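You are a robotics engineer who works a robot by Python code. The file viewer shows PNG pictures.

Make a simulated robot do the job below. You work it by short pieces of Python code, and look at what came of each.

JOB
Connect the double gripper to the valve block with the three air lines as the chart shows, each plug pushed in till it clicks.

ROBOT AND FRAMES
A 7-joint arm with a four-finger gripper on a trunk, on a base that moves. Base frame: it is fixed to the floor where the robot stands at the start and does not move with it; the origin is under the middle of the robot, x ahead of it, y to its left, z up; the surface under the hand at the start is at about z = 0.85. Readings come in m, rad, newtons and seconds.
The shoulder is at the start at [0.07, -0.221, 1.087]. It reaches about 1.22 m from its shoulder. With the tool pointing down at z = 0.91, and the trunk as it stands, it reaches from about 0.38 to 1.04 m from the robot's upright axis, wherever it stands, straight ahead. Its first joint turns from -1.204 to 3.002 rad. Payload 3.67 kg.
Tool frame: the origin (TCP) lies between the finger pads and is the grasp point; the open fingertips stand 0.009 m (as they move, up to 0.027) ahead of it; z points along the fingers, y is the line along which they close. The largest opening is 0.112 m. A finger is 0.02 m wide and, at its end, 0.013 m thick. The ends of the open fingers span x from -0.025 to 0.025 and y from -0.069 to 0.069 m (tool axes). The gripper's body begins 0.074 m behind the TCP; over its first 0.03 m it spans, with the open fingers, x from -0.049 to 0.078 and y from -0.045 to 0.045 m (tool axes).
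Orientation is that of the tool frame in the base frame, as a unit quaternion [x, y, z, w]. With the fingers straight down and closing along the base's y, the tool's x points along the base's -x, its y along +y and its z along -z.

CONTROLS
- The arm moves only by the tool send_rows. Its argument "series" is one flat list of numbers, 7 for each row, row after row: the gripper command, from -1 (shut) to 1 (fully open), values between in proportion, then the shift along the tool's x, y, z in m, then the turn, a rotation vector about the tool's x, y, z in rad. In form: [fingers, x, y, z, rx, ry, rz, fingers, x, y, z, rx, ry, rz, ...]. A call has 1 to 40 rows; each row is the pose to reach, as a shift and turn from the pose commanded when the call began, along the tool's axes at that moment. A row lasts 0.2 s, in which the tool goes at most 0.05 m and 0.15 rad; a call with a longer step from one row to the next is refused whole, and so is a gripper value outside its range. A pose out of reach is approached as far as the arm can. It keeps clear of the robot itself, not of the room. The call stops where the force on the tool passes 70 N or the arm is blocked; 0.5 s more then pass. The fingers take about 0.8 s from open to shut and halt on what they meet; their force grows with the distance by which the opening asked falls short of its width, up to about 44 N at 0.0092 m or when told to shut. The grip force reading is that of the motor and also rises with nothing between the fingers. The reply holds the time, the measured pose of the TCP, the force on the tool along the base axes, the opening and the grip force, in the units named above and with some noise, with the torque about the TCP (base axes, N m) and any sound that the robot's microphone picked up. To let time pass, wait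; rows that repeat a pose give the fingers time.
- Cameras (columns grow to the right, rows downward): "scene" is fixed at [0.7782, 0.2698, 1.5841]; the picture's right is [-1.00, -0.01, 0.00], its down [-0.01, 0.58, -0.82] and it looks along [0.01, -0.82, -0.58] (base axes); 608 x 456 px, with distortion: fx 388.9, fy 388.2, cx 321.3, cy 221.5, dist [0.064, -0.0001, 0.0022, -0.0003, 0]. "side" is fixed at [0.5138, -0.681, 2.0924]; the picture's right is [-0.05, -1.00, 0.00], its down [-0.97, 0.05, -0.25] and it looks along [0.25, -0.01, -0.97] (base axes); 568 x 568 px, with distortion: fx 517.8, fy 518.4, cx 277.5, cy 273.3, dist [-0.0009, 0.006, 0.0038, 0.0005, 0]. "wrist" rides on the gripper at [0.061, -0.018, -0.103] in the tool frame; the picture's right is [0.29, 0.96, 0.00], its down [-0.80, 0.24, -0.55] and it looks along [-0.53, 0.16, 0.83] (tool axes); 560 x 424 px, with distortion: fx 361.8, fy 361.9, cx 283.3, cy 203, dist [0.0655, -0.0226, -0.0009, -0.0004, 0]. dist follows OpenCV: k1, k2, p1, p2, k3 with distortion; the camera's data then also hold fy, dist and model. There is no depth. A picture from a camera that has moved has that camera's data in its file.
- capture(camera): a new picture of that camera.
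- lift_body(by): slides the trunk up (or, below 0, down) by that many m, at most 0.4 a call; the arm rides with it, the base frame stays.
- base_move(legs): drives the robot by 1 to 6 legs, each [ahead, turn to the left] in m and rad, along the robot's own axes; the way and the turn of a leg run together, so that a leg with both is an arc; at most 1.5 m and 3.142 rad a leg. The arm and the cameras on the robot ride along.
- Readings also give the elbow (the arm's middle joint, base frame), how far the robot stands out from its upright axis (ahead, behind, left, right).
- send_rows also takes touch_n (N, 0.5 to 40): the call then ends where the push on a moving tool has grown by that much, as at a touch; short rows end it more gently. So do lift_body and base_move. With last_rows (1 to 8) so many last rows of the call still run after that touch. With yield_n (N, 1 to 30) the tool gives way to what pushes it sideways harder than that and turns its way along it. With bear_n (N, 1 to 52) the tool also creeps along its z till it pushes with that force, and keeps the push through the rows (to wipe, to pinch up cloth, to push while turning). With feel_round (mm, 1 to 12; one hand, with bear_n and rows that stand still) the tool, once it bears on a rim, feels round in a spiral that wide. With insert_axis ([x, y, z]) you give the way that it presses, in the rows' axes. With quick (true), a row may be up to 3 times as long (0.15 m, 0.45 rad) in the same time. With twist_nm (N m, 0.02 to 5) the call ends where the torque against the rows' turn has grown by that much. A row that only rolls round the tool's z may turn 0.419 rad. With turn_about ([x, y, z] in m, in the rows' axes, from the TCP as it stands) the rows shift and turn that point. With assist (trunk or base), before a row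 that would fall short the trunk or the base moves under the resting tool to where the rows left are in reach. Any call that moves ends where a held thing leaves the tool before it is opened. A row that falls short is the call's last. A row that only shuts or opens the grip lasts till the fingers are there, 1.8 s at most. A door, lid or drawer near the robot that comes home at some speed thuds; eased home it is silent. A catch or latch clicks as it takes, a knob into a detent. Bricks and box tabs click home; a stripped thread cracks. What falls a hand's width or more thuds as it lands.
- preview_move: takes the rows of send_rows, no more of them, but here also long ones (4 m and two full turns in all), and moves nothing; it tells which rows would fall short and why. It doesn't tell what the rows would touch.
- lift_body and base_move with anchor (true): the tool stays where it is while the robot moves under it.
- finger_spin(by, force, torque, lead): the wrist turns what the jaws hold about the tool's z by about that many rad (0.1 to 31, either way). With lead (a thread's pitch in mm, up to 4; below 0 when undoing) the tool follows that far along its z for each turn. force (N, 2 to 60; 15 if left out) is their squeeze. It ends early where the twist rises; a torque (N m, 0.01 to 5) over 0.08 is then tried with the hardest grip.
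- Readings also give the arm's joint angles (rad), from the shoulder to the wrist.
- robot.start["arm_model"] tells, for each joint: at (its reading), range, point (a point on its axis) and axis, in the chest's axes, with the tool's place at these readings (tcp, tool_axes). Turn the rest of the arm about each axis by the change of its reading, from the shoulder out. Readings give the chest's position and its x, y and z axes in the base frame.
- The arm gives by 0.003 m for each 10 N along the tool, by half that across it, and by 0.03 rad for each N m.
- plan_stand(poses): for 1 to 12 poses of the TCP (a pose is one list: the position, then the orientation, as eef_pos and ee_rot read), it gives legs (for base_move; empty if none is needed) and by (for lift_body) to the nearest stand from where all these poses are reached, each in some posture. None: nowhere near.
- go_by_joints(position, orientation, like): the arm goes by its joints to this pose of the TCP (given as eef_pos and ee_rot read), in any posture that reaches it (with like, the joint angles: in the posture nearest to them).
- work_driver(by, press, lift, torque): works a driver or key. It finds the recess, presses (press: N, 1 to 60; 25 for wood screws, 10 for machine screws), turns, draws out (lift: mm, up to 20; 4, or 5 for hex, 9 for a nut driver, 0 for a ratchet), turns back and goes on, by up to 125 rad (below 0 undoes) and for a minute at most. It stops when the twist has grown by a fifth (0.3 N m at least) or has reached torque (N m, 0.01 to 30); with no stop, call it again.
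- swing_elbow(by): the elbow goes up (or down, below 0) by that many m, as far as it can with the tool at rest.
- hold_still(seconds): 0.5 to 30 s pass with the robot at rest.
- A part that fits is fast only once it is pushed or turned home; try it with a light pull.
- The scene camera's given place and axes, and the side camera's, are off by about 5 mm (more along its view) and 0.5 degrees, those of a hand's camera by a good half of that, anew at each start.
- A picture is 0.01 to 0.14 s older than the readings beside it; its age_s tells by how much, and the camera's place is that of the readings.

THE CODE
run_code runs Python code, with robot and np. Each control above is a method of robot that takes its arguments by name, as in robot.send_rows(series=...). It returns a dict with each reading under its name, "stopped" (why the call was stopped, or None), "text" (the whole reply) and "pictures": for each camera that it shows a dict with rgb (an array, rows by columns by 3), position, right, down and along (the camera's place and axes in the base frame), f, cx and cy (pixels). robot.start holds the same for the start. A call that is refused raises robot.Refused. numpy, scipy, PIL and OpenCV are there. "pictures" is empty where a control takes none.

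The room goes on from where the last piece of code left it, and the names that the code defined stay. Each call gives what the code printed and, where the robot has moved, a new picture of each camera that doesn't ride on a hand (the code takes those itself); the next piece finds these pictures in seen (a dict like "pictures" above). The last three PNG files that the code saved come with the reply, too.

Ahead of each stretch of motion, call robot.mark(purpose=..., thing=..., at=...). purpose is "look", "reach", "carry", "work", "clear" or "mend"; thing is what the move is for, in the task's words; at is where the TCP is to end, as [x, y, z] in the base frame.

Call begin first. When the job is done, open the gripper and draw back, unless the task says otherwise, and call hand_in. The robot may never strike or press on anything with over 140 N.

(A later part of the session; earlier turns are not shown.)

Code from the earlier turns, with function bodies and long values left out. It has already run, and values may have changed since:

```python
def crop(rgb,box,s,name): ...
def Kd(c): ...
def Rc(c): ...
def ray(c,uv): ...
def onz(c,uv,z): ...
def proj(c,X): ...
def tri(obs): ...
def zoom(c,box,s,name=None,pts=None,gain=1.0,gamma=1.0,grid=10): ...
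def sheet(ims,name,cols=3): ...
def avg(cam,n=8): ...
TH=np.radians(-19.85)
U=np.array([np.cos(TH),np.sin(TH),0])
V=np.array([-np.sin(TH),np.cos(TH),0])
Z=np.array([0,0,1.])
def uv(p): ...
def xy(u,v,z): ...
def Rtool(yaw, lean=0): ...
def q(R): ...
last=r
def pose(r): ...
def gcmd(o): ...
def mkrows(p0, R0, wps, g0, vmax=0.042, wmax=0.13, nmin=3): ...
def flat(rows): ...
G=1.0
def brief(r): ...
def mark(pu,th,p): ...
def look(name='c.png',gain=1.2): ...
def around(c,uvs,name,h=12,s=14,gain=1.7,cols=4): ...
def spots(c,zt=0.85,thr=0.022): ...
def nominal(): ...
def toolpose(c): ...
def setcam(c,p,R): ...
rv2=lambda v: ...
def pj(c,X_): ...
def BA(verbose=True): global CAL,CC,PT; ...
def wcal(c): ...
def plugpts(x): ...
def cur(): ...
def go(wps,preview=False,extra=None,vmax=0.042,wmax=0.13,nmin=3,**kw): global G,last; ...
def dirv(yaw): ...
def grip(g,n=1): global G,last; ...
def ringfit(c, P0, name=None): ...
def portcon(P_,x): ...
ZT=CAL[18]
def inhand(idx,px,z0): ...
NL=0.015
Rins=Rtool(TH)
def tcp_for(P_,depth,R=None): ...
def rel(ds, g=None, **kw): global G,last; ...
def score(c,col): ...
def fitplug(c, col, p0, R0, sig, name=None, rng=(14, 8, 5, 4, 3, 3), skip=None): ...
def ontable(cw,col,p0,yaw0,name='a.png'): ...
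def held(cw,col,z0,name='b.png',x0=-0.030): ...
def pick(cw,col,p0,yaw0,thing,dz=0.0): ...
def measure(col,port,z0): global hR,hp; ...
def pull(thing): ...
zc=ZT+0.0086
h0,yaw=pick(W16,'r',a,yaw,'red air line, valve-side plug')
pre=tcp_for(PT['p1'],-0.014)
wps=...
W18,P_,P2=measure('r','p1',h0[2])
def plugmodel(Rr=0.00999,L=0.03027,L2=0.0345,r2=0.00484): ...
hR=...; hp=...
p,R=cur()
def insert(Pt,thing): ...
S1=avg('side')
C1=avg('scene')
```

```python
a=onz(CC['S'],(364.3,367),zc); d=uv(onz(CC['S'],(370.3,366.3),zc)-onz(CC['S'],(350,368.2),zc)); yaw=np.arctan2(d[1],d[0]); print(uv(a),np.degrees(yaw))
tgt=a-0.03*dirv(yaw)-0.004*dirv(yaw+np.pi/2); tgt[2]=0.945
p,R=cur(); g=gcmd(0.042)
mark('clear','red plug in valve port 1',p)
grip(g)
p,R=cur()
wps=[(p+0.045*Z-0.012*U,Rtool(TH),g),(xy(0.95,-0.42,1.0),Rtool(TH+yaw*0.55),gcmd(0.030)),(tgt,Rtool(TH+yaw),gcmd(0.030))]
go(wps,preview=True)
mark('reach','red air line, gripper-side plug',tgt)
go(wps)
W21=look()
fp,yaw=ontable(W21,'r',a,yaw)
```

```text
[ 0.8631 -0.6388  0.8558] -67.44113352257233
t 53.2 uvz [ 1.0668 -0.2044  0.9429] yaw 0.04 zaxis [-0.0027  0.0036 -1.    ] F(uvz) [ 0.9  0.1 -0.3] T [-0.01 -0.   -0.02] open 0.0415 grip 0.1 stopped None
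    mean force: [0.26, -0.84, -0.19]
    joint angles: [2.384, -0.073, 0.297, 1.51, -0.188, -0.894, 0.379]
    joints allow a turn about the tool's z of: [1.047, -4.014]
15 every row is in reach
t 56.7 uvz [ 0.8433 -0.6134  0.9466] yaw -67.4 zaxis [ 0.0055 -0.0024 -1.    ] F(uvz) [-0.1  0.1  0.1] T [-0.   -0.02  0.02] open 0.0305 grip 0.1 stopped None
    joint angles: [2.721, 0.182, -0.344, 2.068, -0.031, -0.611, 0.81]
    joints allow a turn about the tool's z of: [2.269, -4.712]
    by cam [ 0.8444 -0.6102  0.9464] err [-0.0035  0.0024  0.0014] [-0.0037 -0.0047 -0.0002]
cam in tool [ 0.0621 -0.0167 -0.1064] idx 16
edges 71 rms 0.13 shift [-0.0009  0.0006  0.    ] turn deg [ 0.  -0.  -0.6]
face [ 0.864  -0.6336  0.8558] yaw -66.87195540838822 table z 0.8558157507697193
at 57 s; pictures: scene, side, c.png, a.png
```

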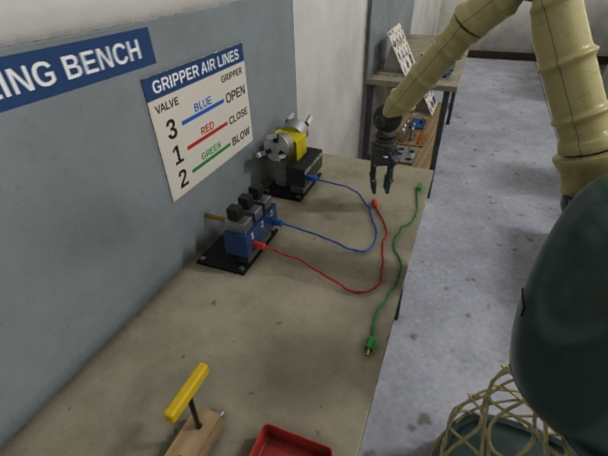

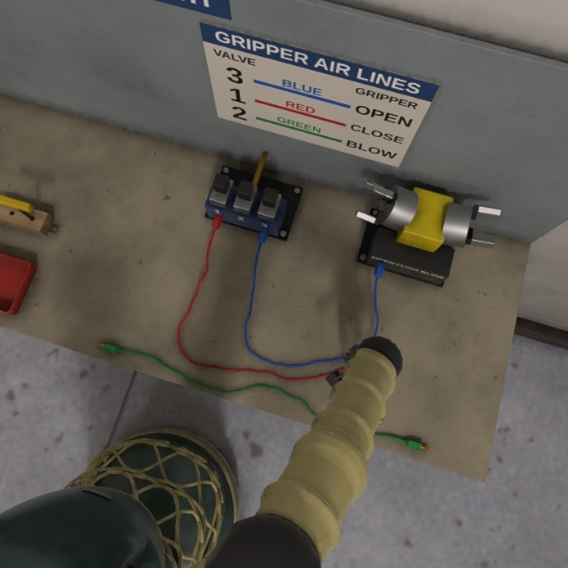

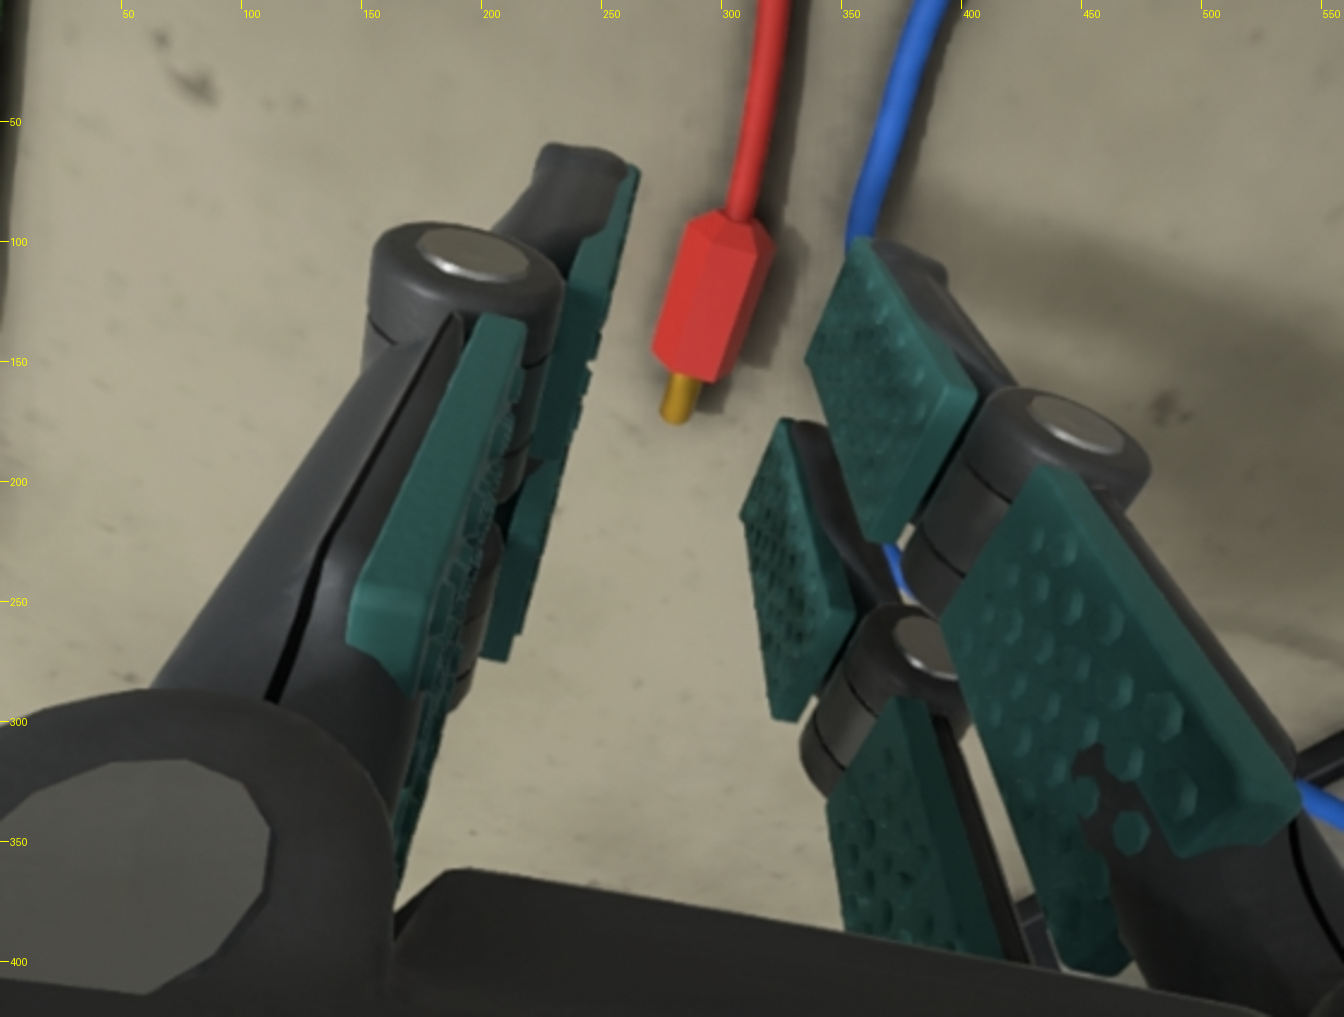

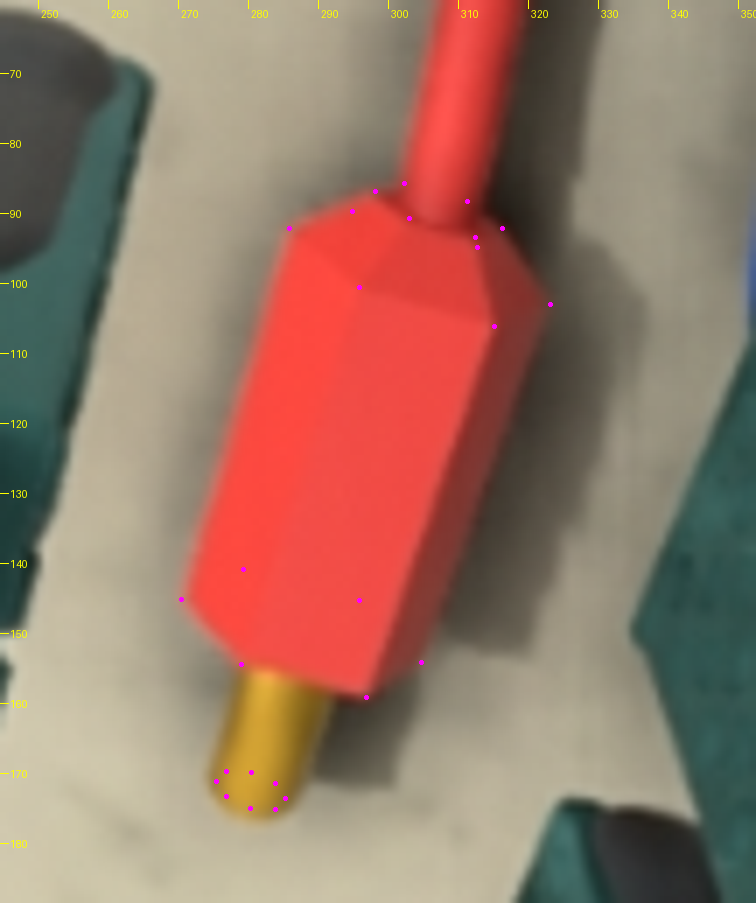

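```python
c=wcal(W21)
for px_ in [(388,0),(372,50),(358,97)]:
    P_=onz(c,px_,ZT+0.006); print((P_-fp)@dirv(yaw),(P_-fp)@dirv(yaw+np.pi/2))
def pick(cw,col,p0,yaw0,thing,dz=0.0,dy=0.0,g=None):
    fp,yaw=ontable(cw,col,p0,yaw0,None)
    gp=fp-0.030*dirv(yaw)+dy*dirv(yaw+np.pi/2); gp[2]=(fp[2]+ZT+0.0086)/2+0.0208+dz
    g=G if g is None else g
    mark('reach',thing,gp)
    go([(gp+0.022*Z,Rtool(TH+yaw),g),(gp,Rtool(TH+yaw),g)],vmax=0.022)
    cw2=avg('wrist',3); c=dict(CC['T']); c['rgb']=cw2['rgb']
    h,R_=fitplug(c,col,np.array([-0.03,-dy,0.021]),np.eye(3),[0.004,0.004,0.002,0.1,0.02,0.05],'a.png')
    print('plug in tool before shutting',h)
    if last['stopped'] is None and abs(h[0]+0.030)<0.003 and abs(h[1])<0.0045 and h[2]<0.0235 and last['contact_force'][2]<4:
        grip(-1.0)
    else: print('NOT SHUT')
    return h,yaw
h0,yaw=pick(W21,'r',a,yaw,'red air line, gripper-side plug',dy=-0.001,g=gcmd(0.027))
W22=look(); hp,hR=held(W22,'r',h0[2]); print(hp)
```

```text
-0.08066647992294831 0.0225412417326555
-0.05993368625658963 0.024329360829817768
-0.03733905259222619 0.026787827900315628
edges 71 rms 0.13 shift [-0.0009  0.0005 -0.    ] turn deg [ 0.1 -0.   0. ]
face [ 0.864  -0.6336  0.8558] yaw -66.8748743116739 table z 0.8558157507697193
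t 58.1 uvz [ 0.8512 -0.6087  0.8785] yaw -67.07 zaxis [-0.0037  0.0016 -1.    ] F(uvz) [0.6 0.1 0.1] T [0.02 0.02 0.06] open 0.0272 grip 0.1 stopped None
    joint angles: [2.601, 0.208, -0.316, 2.063, -0.019, -0.504, 0.805]
    joints allow a turn about the tool's z of: [2.967, -4.712]
    by cam [ 0.8519 -0.6063  0.8771] err [0.0005 0.0001 0.0005] [ 0.0005  0.0039 -0.0037]
edges 99 rms 0.19 shift [-0.0004 -0.0003  0.0008] turn deg [-0.2 -0.1 -0.1]
plug in tool before shutting [-0.0304  0.0007  0.0218]
t 58.6 uvz [ 0.8513 -0.6091  0.8782] yaw -67.07 zaxis [-0.0037  0.0016 -1.    ] F(uvz) [-0.1 -0.3 -0.9] T [-0.01 -0.   -0.03] open 0.0195 grip 43.4 stopped None
    mean force: [0.09, -0.17, 0.12]
    joint angles: [2.599, 0.209, -0.316, 2.063, -0.019, -0.504, 0.803]
    joints allow a turn about the tool's z of: [2.967, -4.712]
cam in tool [ 0.0619 -0.0173 -0.105 ] idx 17
edges 63 rms 0.55 shift [-0.0003  0.0001 -0.0004] turn deg [ 0.6 -0.6  0.5]
[-0.0303  0.0001  0.0213]
at 59 s; pictures: scene, side, a.png, c.png, b.png
```

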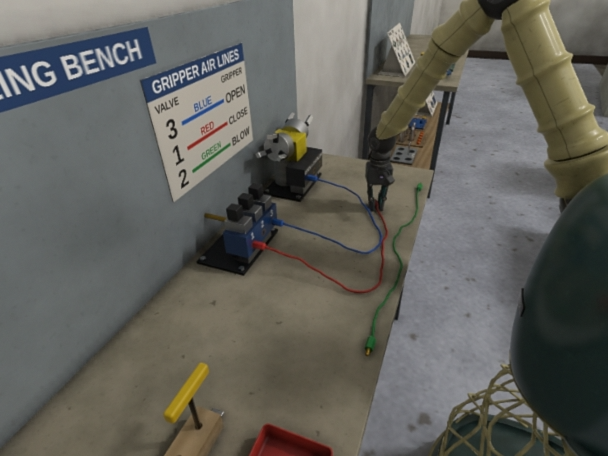

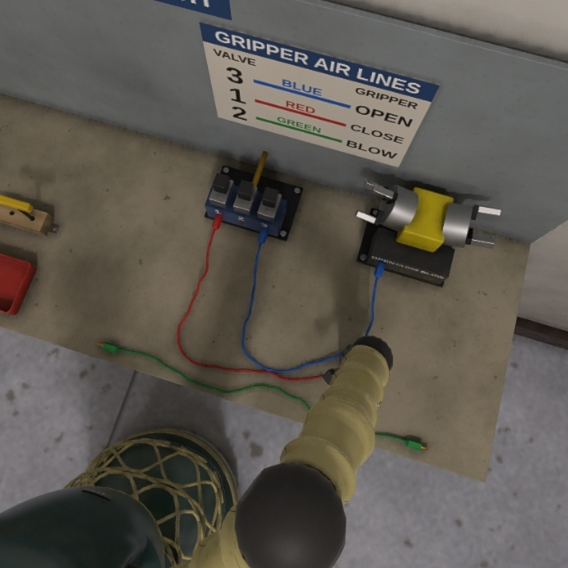

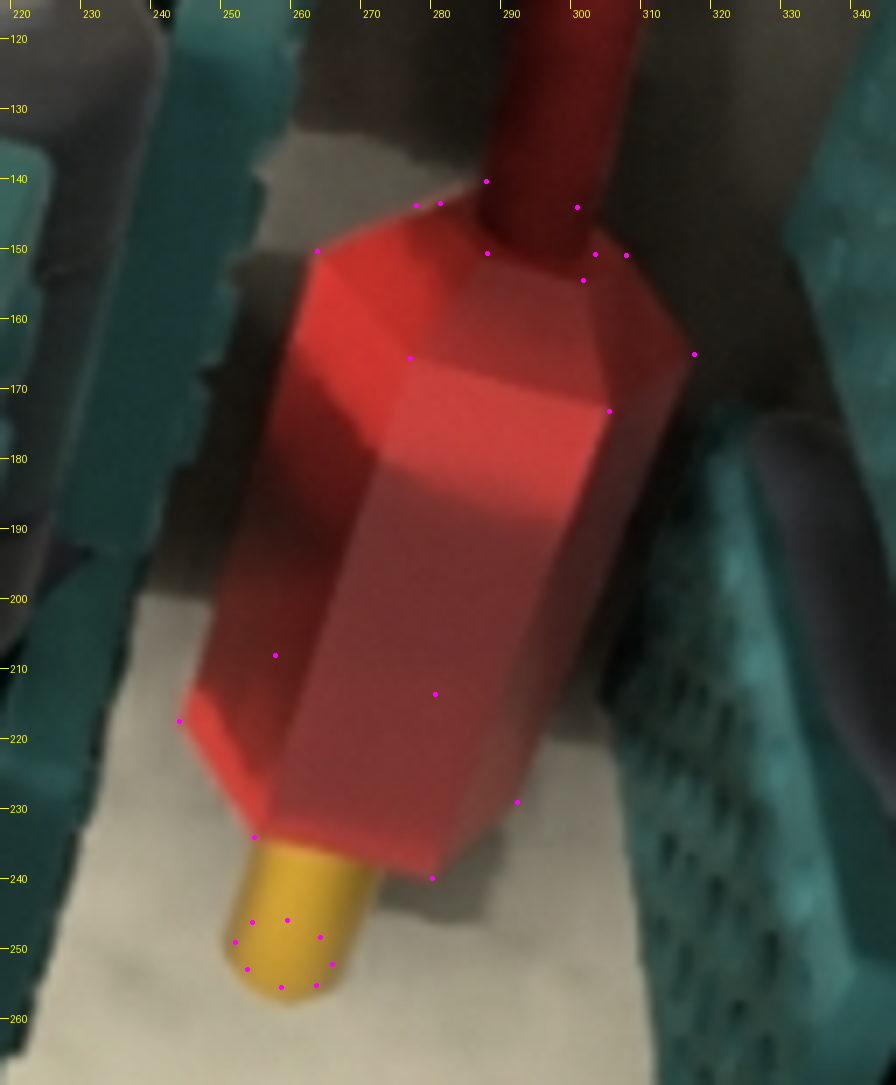

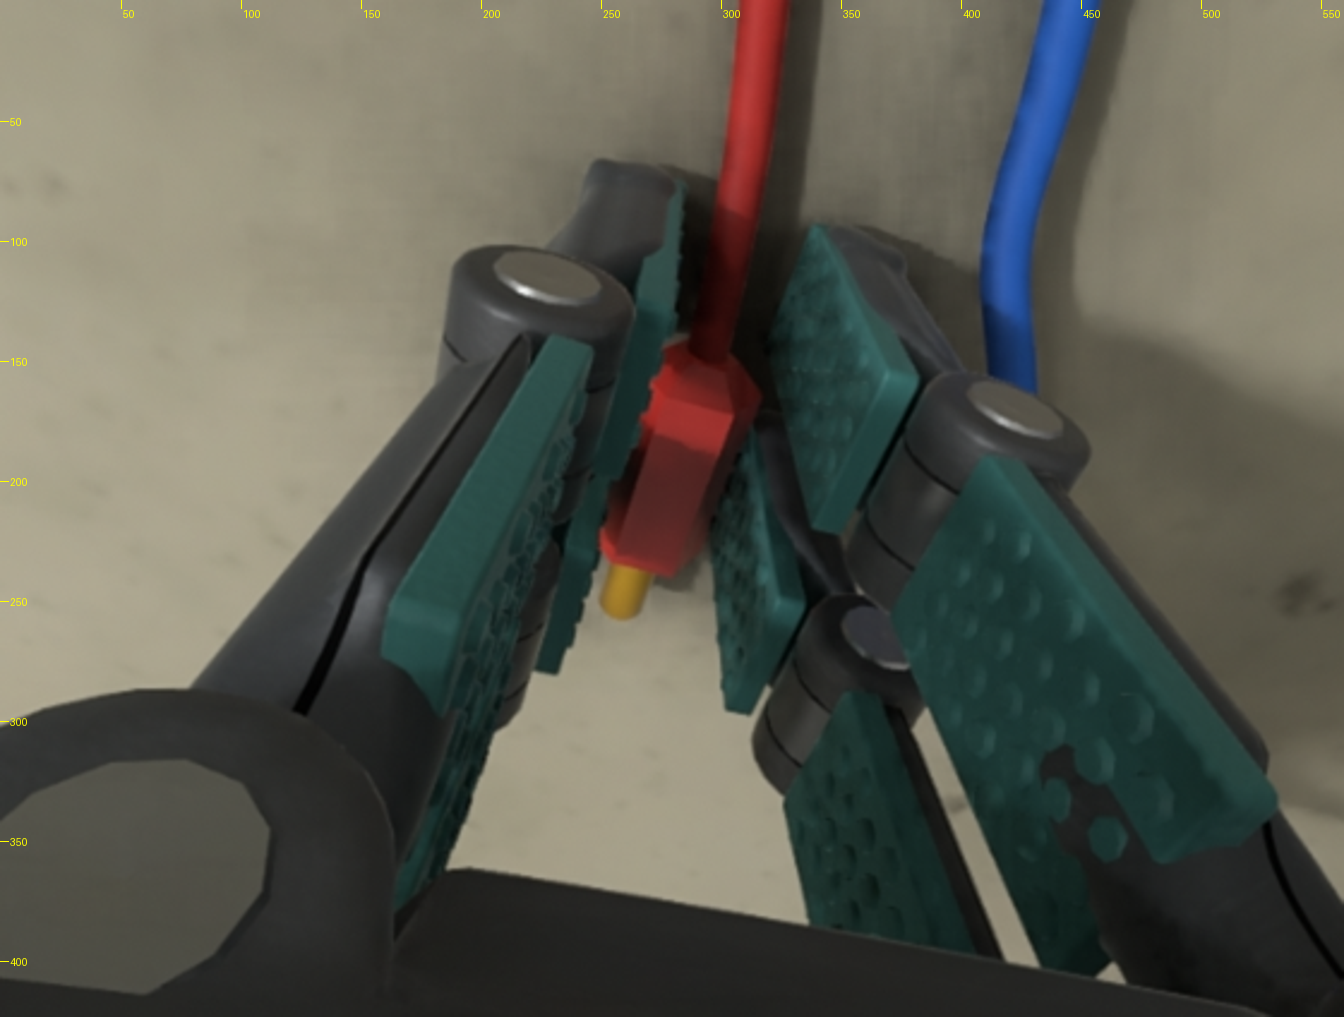

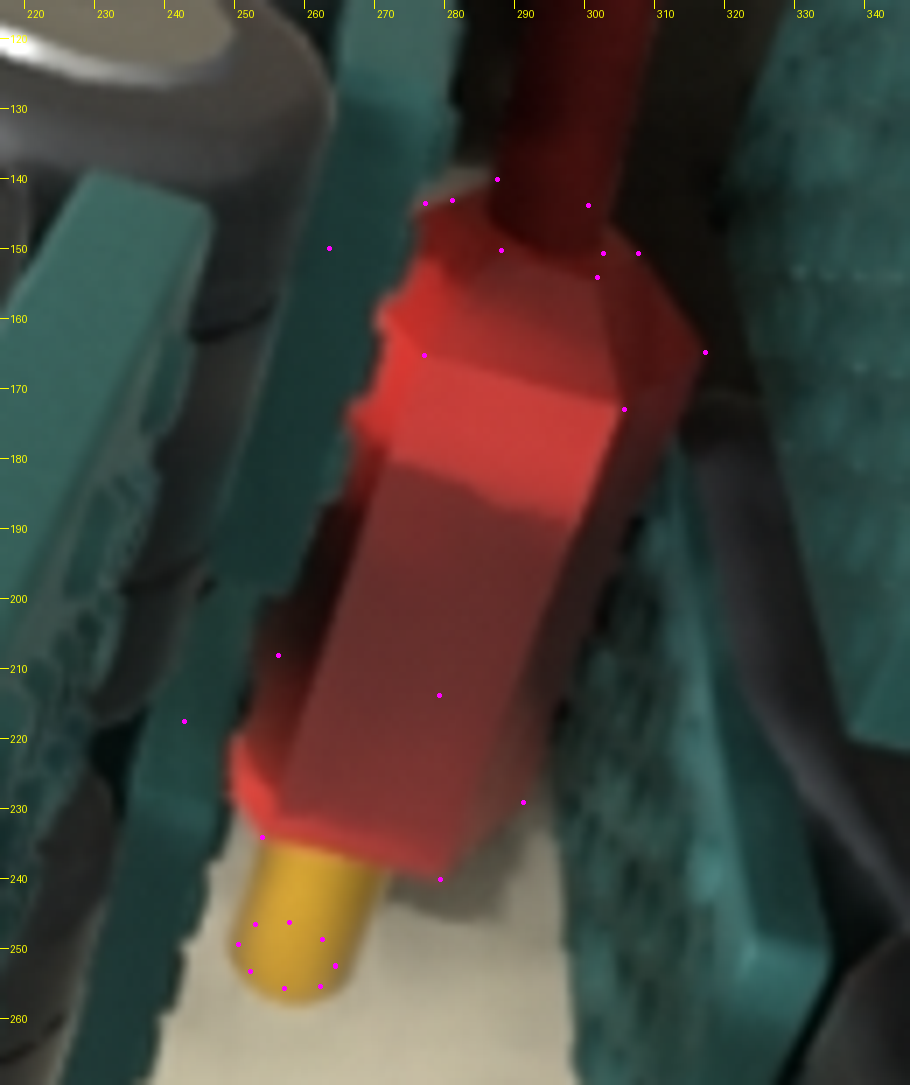

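```python
hp0,hR0=hp.copy(),hR.copy()
pre=tcp_for(PT['pC']+0.002*V,-0.014)
p,R=cur()
wps=[(p+0.06*Z-0.008*V+0.002*U,Rtool(TH+np.radians(-62)),-1),(xy(0.945,-0.658,0.975),Rtool(TH+np.radians(-25)),-1),(pre,Rins,-1)]
go(wps,preview=True)
mark('carry','red air line plug to gripper port CLOSE',pre)
go(wps,vmax=0.035)
W23,P_,P2=measure('r','pC',0.0215)
```

```text
12 every row is in reach
t 61.6 uvz [ 1.0381 -0.6615  0.9445] yaw 0.15 zaxis [ 0.  0. -1.] F(uvz) [ 0.5  0.4 -0.6] T [-0.04 -0.04 -0.09] open 0.0195 grip 43.8 stopped None
    joint angles: [2.466, 0.45, -0.028, 1.527, -0.415, -0.925, -0.063]
    joints allow a turn about the tool's z of: [4.014, -3.316]
    by cam [ 1.0382 -0.6612  0.9427] err [-0.0002 -0.0013 -0.0017] [-0.0009 -0.0012  0.0014]
cam in tool [ 0.0598 -0.0185 -0.1047] idx 18
edges 62 rms 0.7 shift [-0.0004  0.0001 -0.    ] turn deg [ 2.  -0.3  0.6]
ring n 50 r 0.009503909035109753 rms mm 0.05613249637471376 at [ 1.0976 -0.6609  0.9214] px [250.0337 274.1748]
hp [-0.0304  0.0001  0.0215] tip [ 1.0836 -0.6613  0.9214] axis [ 0.9999 -0.0098  0.0064] port on plane [ 1.0976 -0.6609  0.9214] port by size [ 1.0978 -0.6609  0.9212]
at 62 s; pictures: scene, side, c.png, a.png
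```

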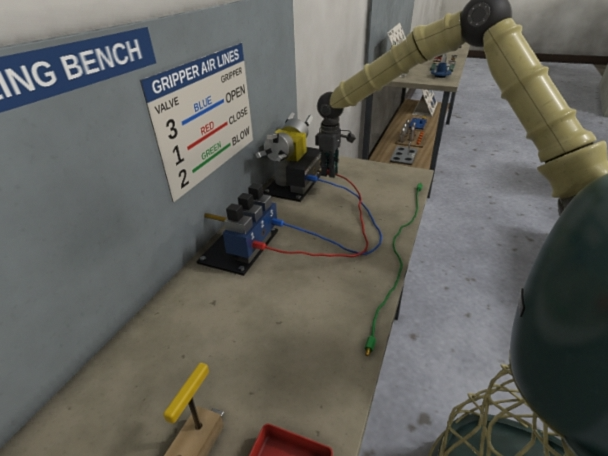

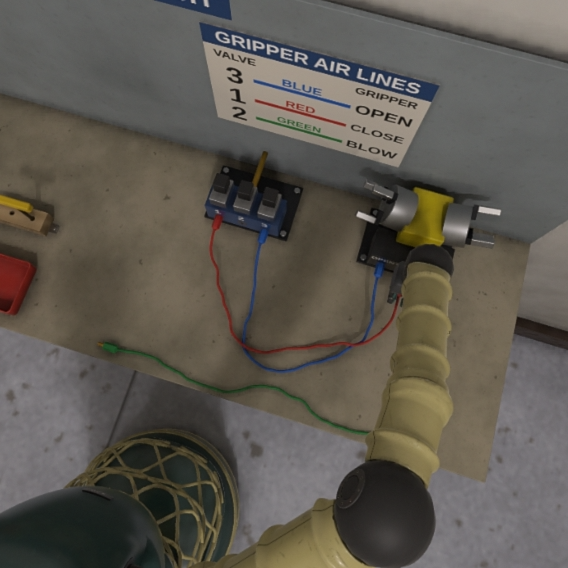

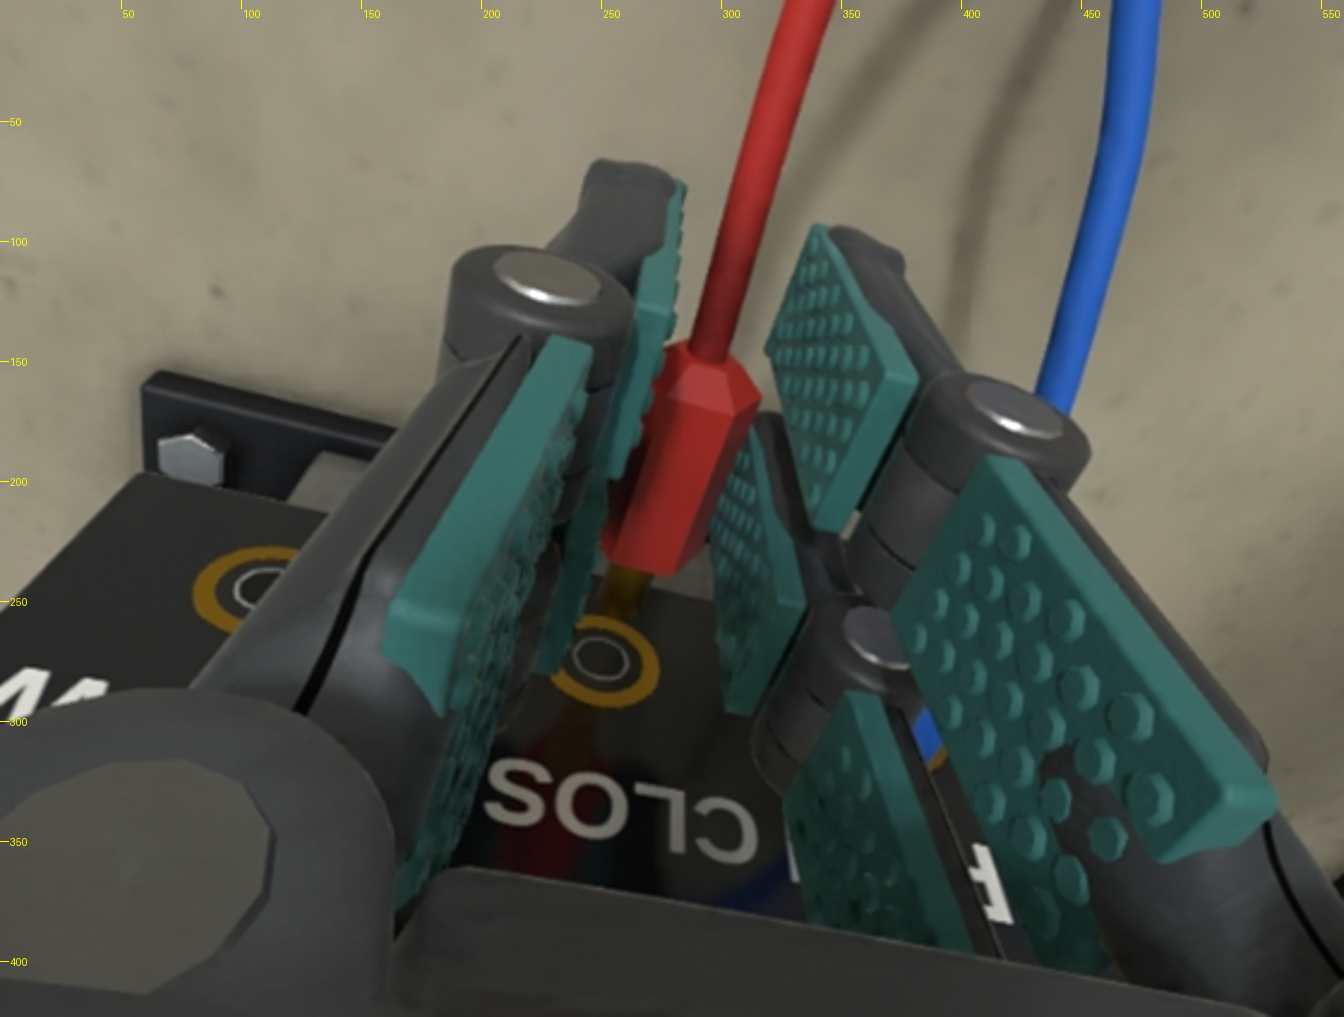

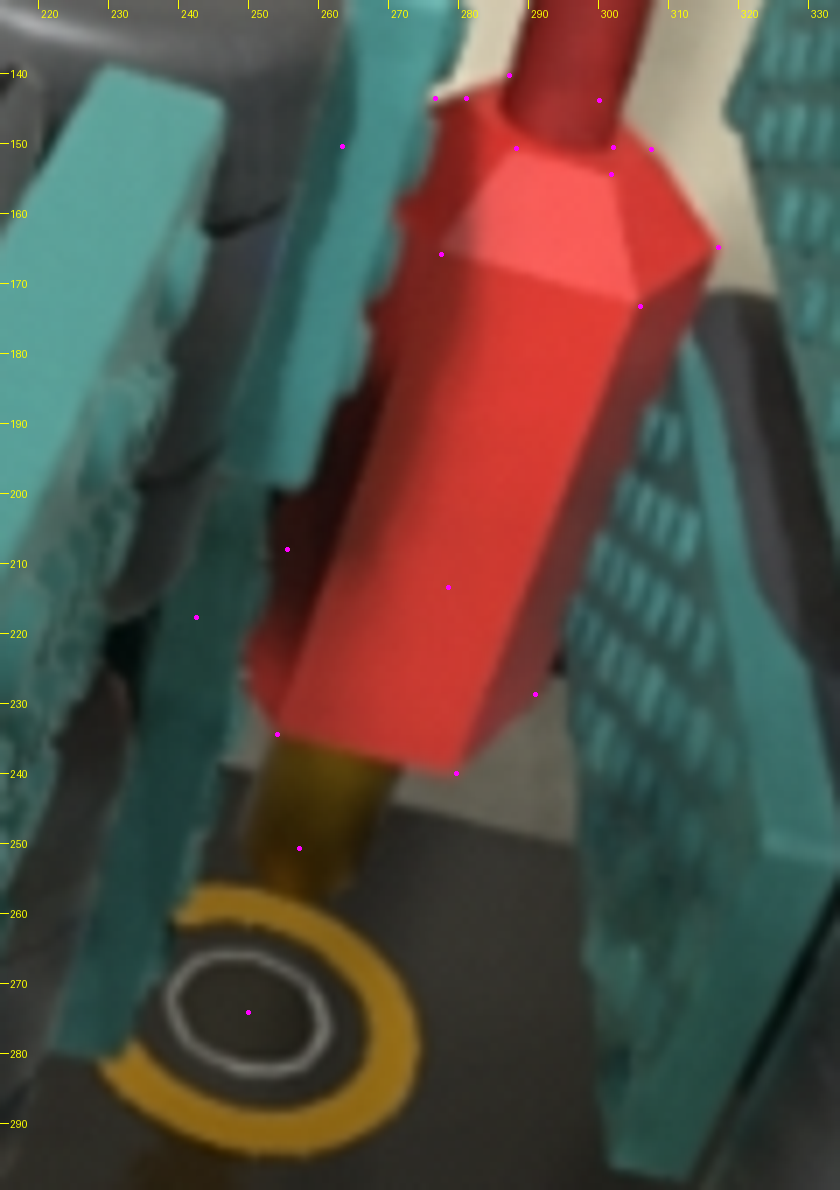

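```python
W24=insert((P_+P2)/2-0.0003*Z,'red air line plug into gripper port CLOSE')
if 'snap' in last['text']:
    W25=pull('red plug in gripper port CLOSE')
S1=avg('side');C1=avg('scene')
sheet([zoom(S1,(85,322,135,372),12,gain=1.4),zoom(C1,(345,320,395,370),12,gain=1.4)],'b.png',2)
```

```text
t 64.5 uvz [ 1.0662 -0.6606  0.9456] yaw 0.27 zaxis [-0.0105  0.0022 -0.9999] F(uvz) [-11.    3.3  -1.4] T [0.08 0.2  0.08] open 0.0195 grip 43.9 stopped None
    joint angles: [2.405, 0.44, 0.003, 1.426, -0.393, -0.977, -0.082]
    joints allow a turn about the tool's z of: [4.014, -3.316]
    heard: snap
    by cam [ 1.0672 -0.6607  0.9428] err [-0.0042  0.0001  0.0004] [0.0072 0.0096 0.004 ]
t 65.3 uvz [ 1.066  -0.6605  0.9452] yaw 0.15 zaxis [ 0.0016  0.0023 -1.    ] F(uvz) [5.8 0.3 0.2] T [ 0.01 -0.03  0.05] open 0.0195 grip 44.1 stopped None
    joint angles: [2.414, 0.44, -0.002, 1.442, -0.396, -0.96, -0.077]
    joints allow a turn about the tool's z of: [4.014, -3.316]
    by cam [ 1.0677 -0.6616  0.9424] moved [ 0.0006 -0.0009 -0.0004]
at 65 s; pictures: scene, side, a.png, c.png, b.png
```

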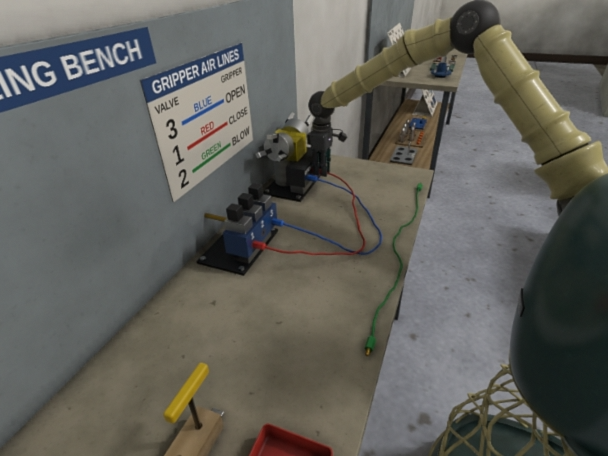

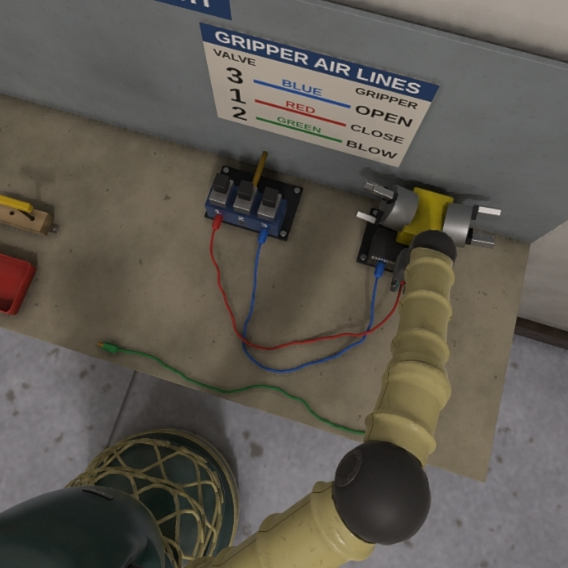

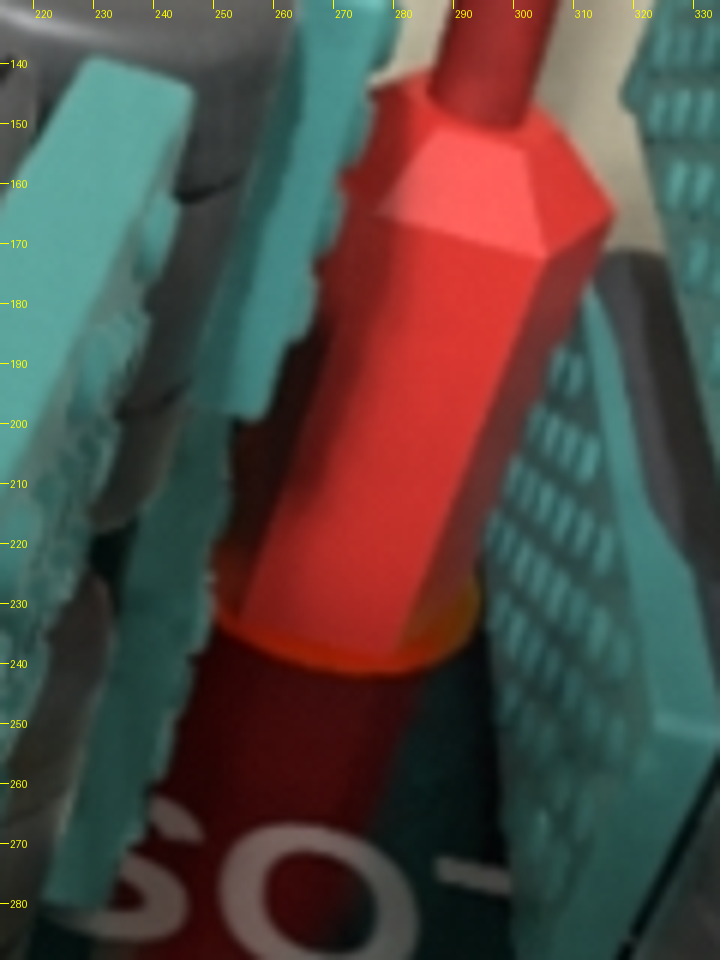

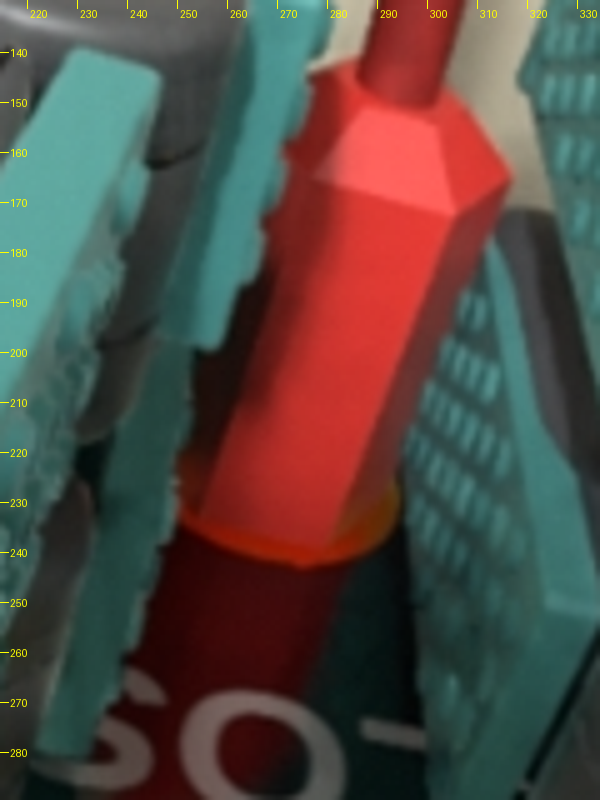

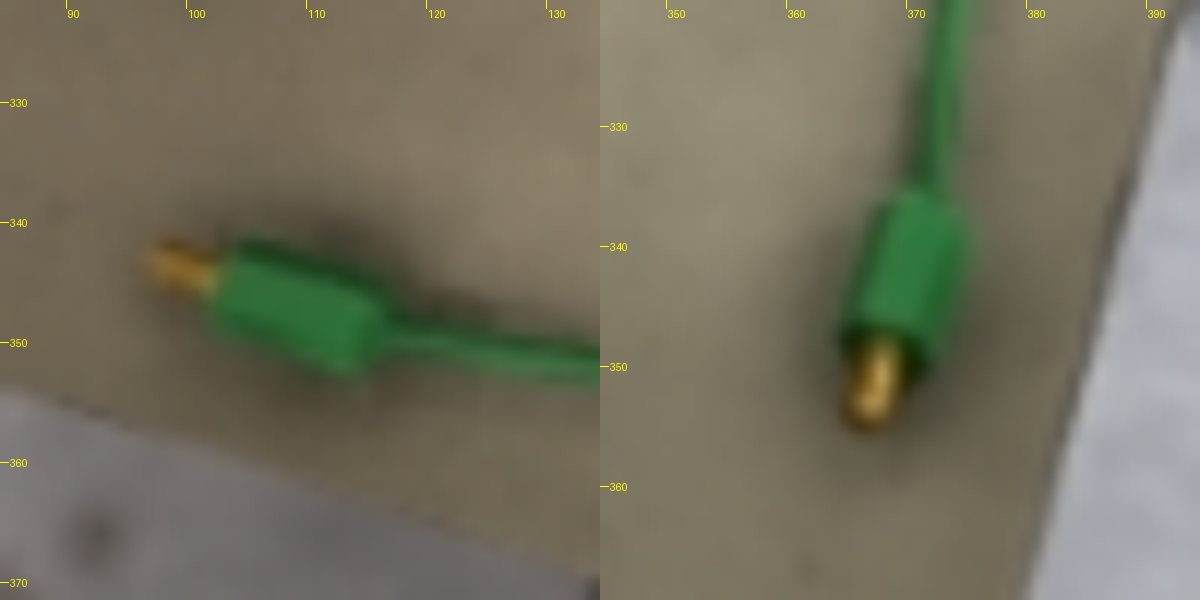

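```python
a=onz(CC['S'],(420.7,446.6),zc); d=uv(onz(CC['S'],(427,448.3),zc)-onz(CC['S'],(406,442.3),zc)); yaw=np.arctan2(d[1],d[0]); print(uv(a),np.degrees(yaw))
tgt=a-0.03*dirv(yaw); tgt[2]=0.95
p,R=cur(); g=gcmd(0.042)
wps=[(p+0.045*Z-0.012*U,Rtool(TH),g),(xy(0.88,-0.72,1.0),Rtool(TH+yaw*0.55),g),(tgt,Rtool(TH+yaw),g)]
rows=go(wps+[(tgt-0.074*Z,Rtool(TH+yaw),g)],preview=True)
assert 'every row is in reach' in robot.preview_move(series=flat(rows))['text']
mark('clear','red plug in gripper port CLOSE',p)
grip(g)
p,R=cur(); wps[0]=(p+0.045*Z-0.012*U,Rtool(TH),g)
mark('reach','green air line, gripper-side plug',tgt)
go(wps)
W26=look()
fp,yaw=ontable(W26,'g',a,yaw)
```

```text
[ 0.7296 -0.8061  0.8558] -88.03863377054626
17 every row is in reach
t 67.1 uvz [ 1.0669 -0.6604  0.9448] yaw 0.15 zaxis [-0.0003  0.002  -1.    ] F(uvz) [-0.5 -0.2 -0.6] T [-0.01  0.02 -0.02] open 0.0416 grip 0.0 stopped None
    mean force: [0.66, 0.05, 0.2]
    joint angles: [2.414, 0.44, -0.002, 1.442, -0.396, -0.962, -0.077]
    joints allow a turn about the tool's z of: [4.014, -3.316]
t 70.6 uvz [ 0.7271 -0.7792  0.9505] yaw -88.22 zaxis [ 0.0017 -0.0011 -1.    ] F(uvz) [ 0.  -0.7  0.2] T [ 0.03  0.   -0.02] open 0.0416 grip 0.0 stopped None
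    joint angles: [2.82, 0.307, -0.689, 2.084, -0.033, -0.616, 0.817]
    joints allow a turn about the tool's z of: [3.142, -4.189]
    by cam [ 0.7288 -0.7764  0.949 ] err [ 0.0002 -0.0002 -0.001 ] [-0.0009 -0.0026 -0.0022]
cam in tool [ 0.0623 -0.0174 -0.1051] idx 19
edges 72 rms 0.11 shift [-0.0005 -0.0002 -0.001 ] turn deg [-1.3  0.   2.2]
face [ 0.7302 -0.8014  0.8568] yaw -90.25358378594788 table z 0.8558157507697193
at 71 s; pictures: scene, side, c.png, a.png
```

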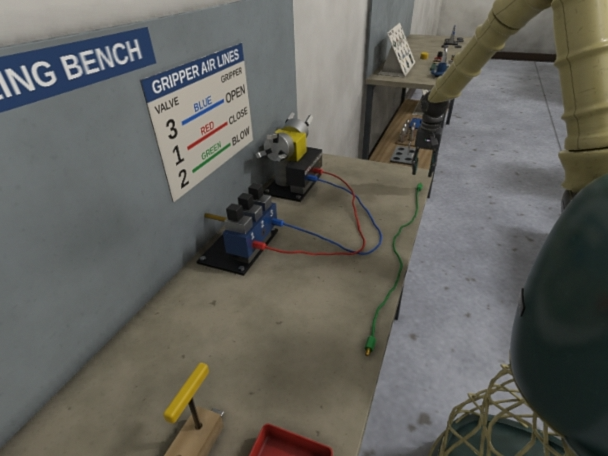

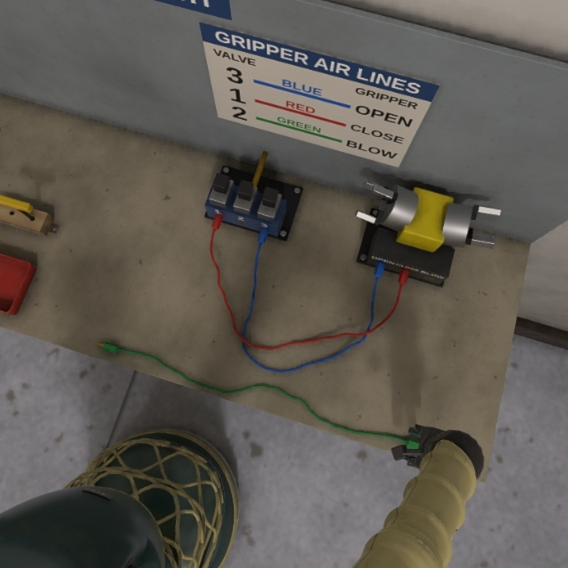

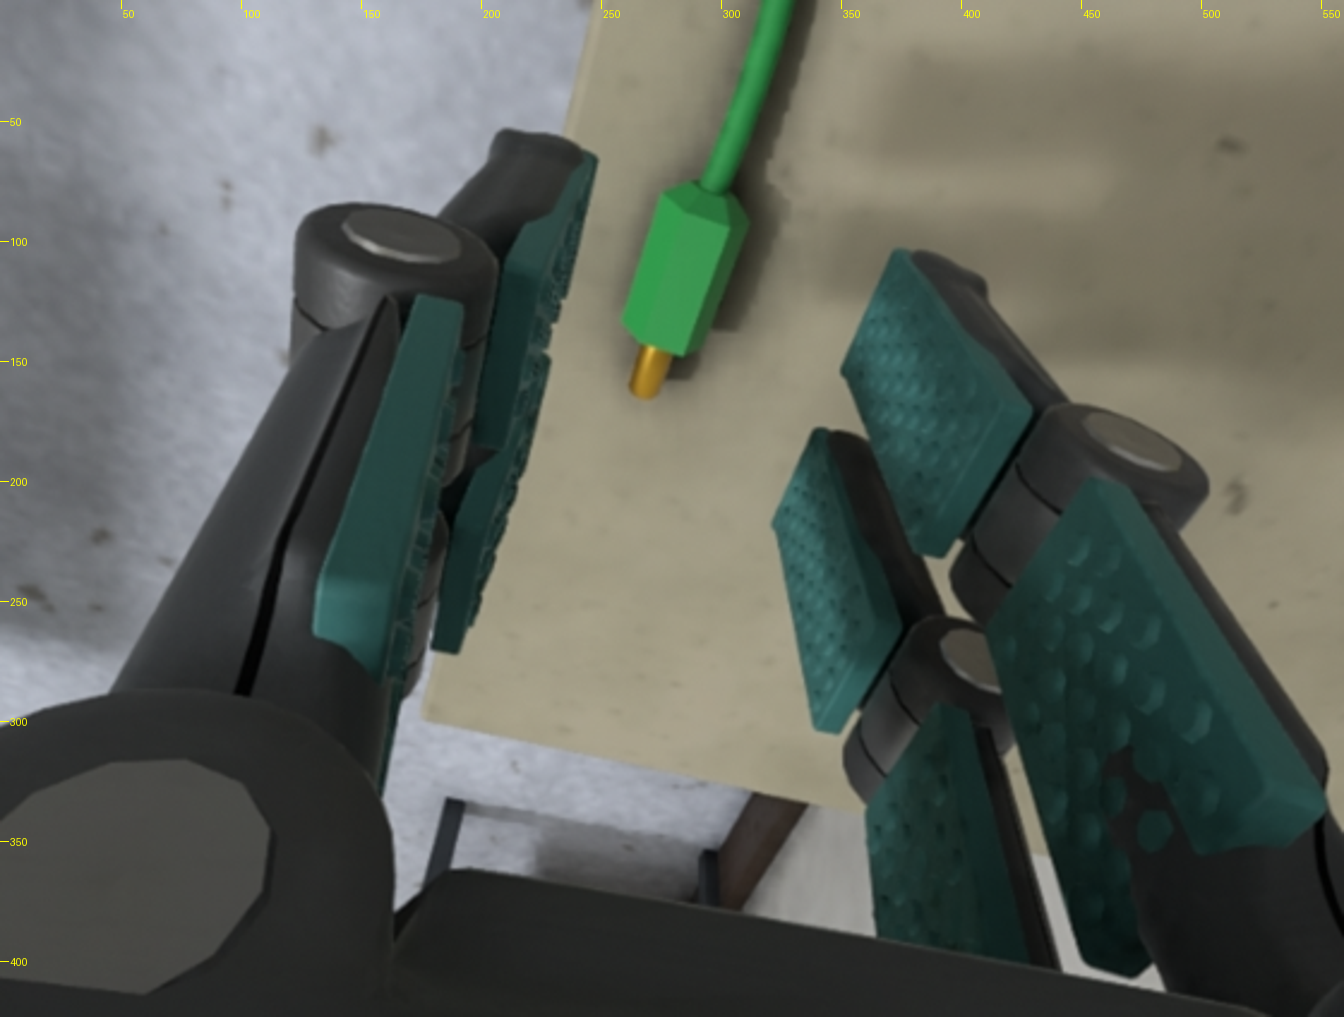

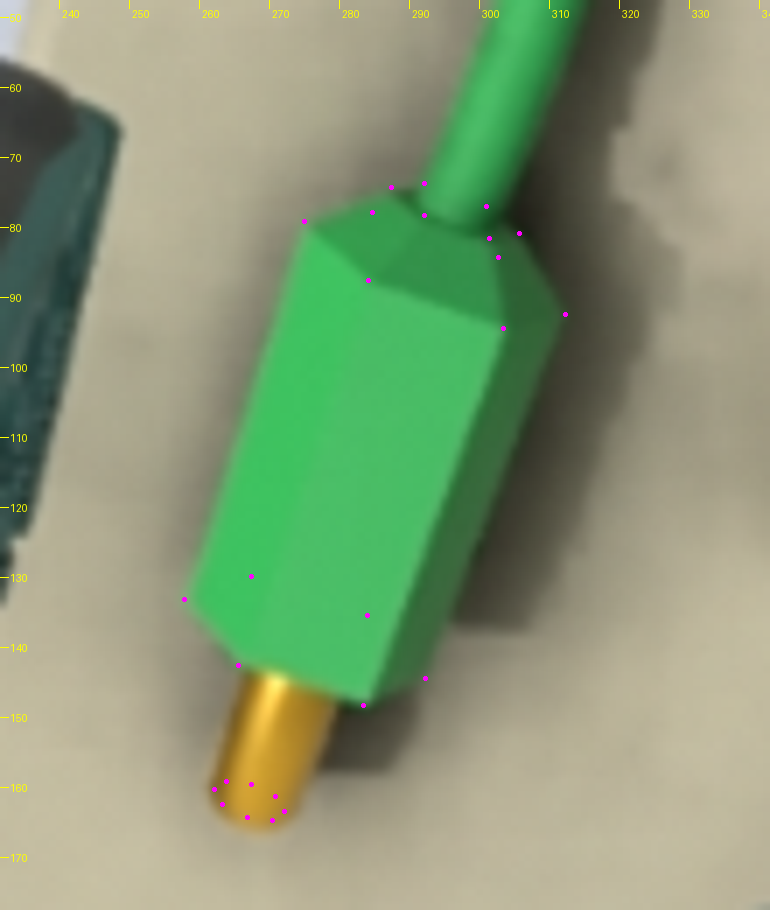

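```python
h0,yaw=pick(W26,'g',a,yaw,'green air line, gripper-side plug')
W27=look(); hp,hR=held(W27,'g',h0[2]); print(hp)
pre=tcp_for(PT['pB']+0.0015*V,-0.014)
p,R=cur()
wps=[(p+0.05*Z+0.02*U,Rtool(TH+np.radians(-82)),-1),(xy(0.91,-0.755,0.975),Rtool(TH+np.radians(-35)),-1),(pre,Rins,-1)]
rows=go(wps+[(pre+0.035*U,Rins,-1)],preview=True)
```

```text
edges 72 rms 0.11 shift [-0.0005  0.0004 -0.001 ] turn deg [-1.3  0.   0. ]
face [ 0.7302 -0.8014  0.8568] yaw -90.26023285630362 table z 0.8558157507697193
t 71.9 uvz [ 0.7293 -0.7734  0.8792] yaw -90.1 zaxis [-0.0084 -0.0015 -1.    ] F(uvz) [ 0.7 -0.1 -0.1] T [0.   0.   0.06] open 0.0416 grip 0.0 stopped None
    joint angles: [2.712, 0.368, -0.653, 2.1, -0.03, -0.487, 0.857]
    joints allow a turn about the tool's z of: [3.142, -4.538]
    by cam [ 0.7302 -0.7703  0.8779] err [-0.0002  0.0011  0.0008] [0.0026 0.007  0.0048]
edges 104 rms 0.25 shift [0.0004 0.0005 0.0003] turn deg [-1.9  0.4  0.2]
plug in tool before shutting [-0.0296  0.0005  0.0213]
t 72.6 uvz [ 0.7293 -0.7734  0.8793] yaw -90.1 zaxis [-0.0056 -0.001  -1.    ] F(uvz) [-0.3  0.4  1.2] T [ 0.02 -0.03  0.01] open 0.0198 grip 43.1 stopped None
    mean force: [0.37, 0.21, 0.35]
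    joint angles: [2.712, 0.37, -0.653, 2.1, -0.03, -0.489, 0.857]
    joints allow a turn about the tool's z of: [3.142, -4.538]
cam in tool [ 0.0625 -0.0179 -0.1055] idx 20
edges 36 rms 0.56 shift [-0.0002 -0.      0.0005] turn deg [-0.9  0.7  1. ]
[-0.0302 -0.      0.0218]
16 every row is in reach
at 73 s; pictures: scene, side, a.png, c.png, b.png
```

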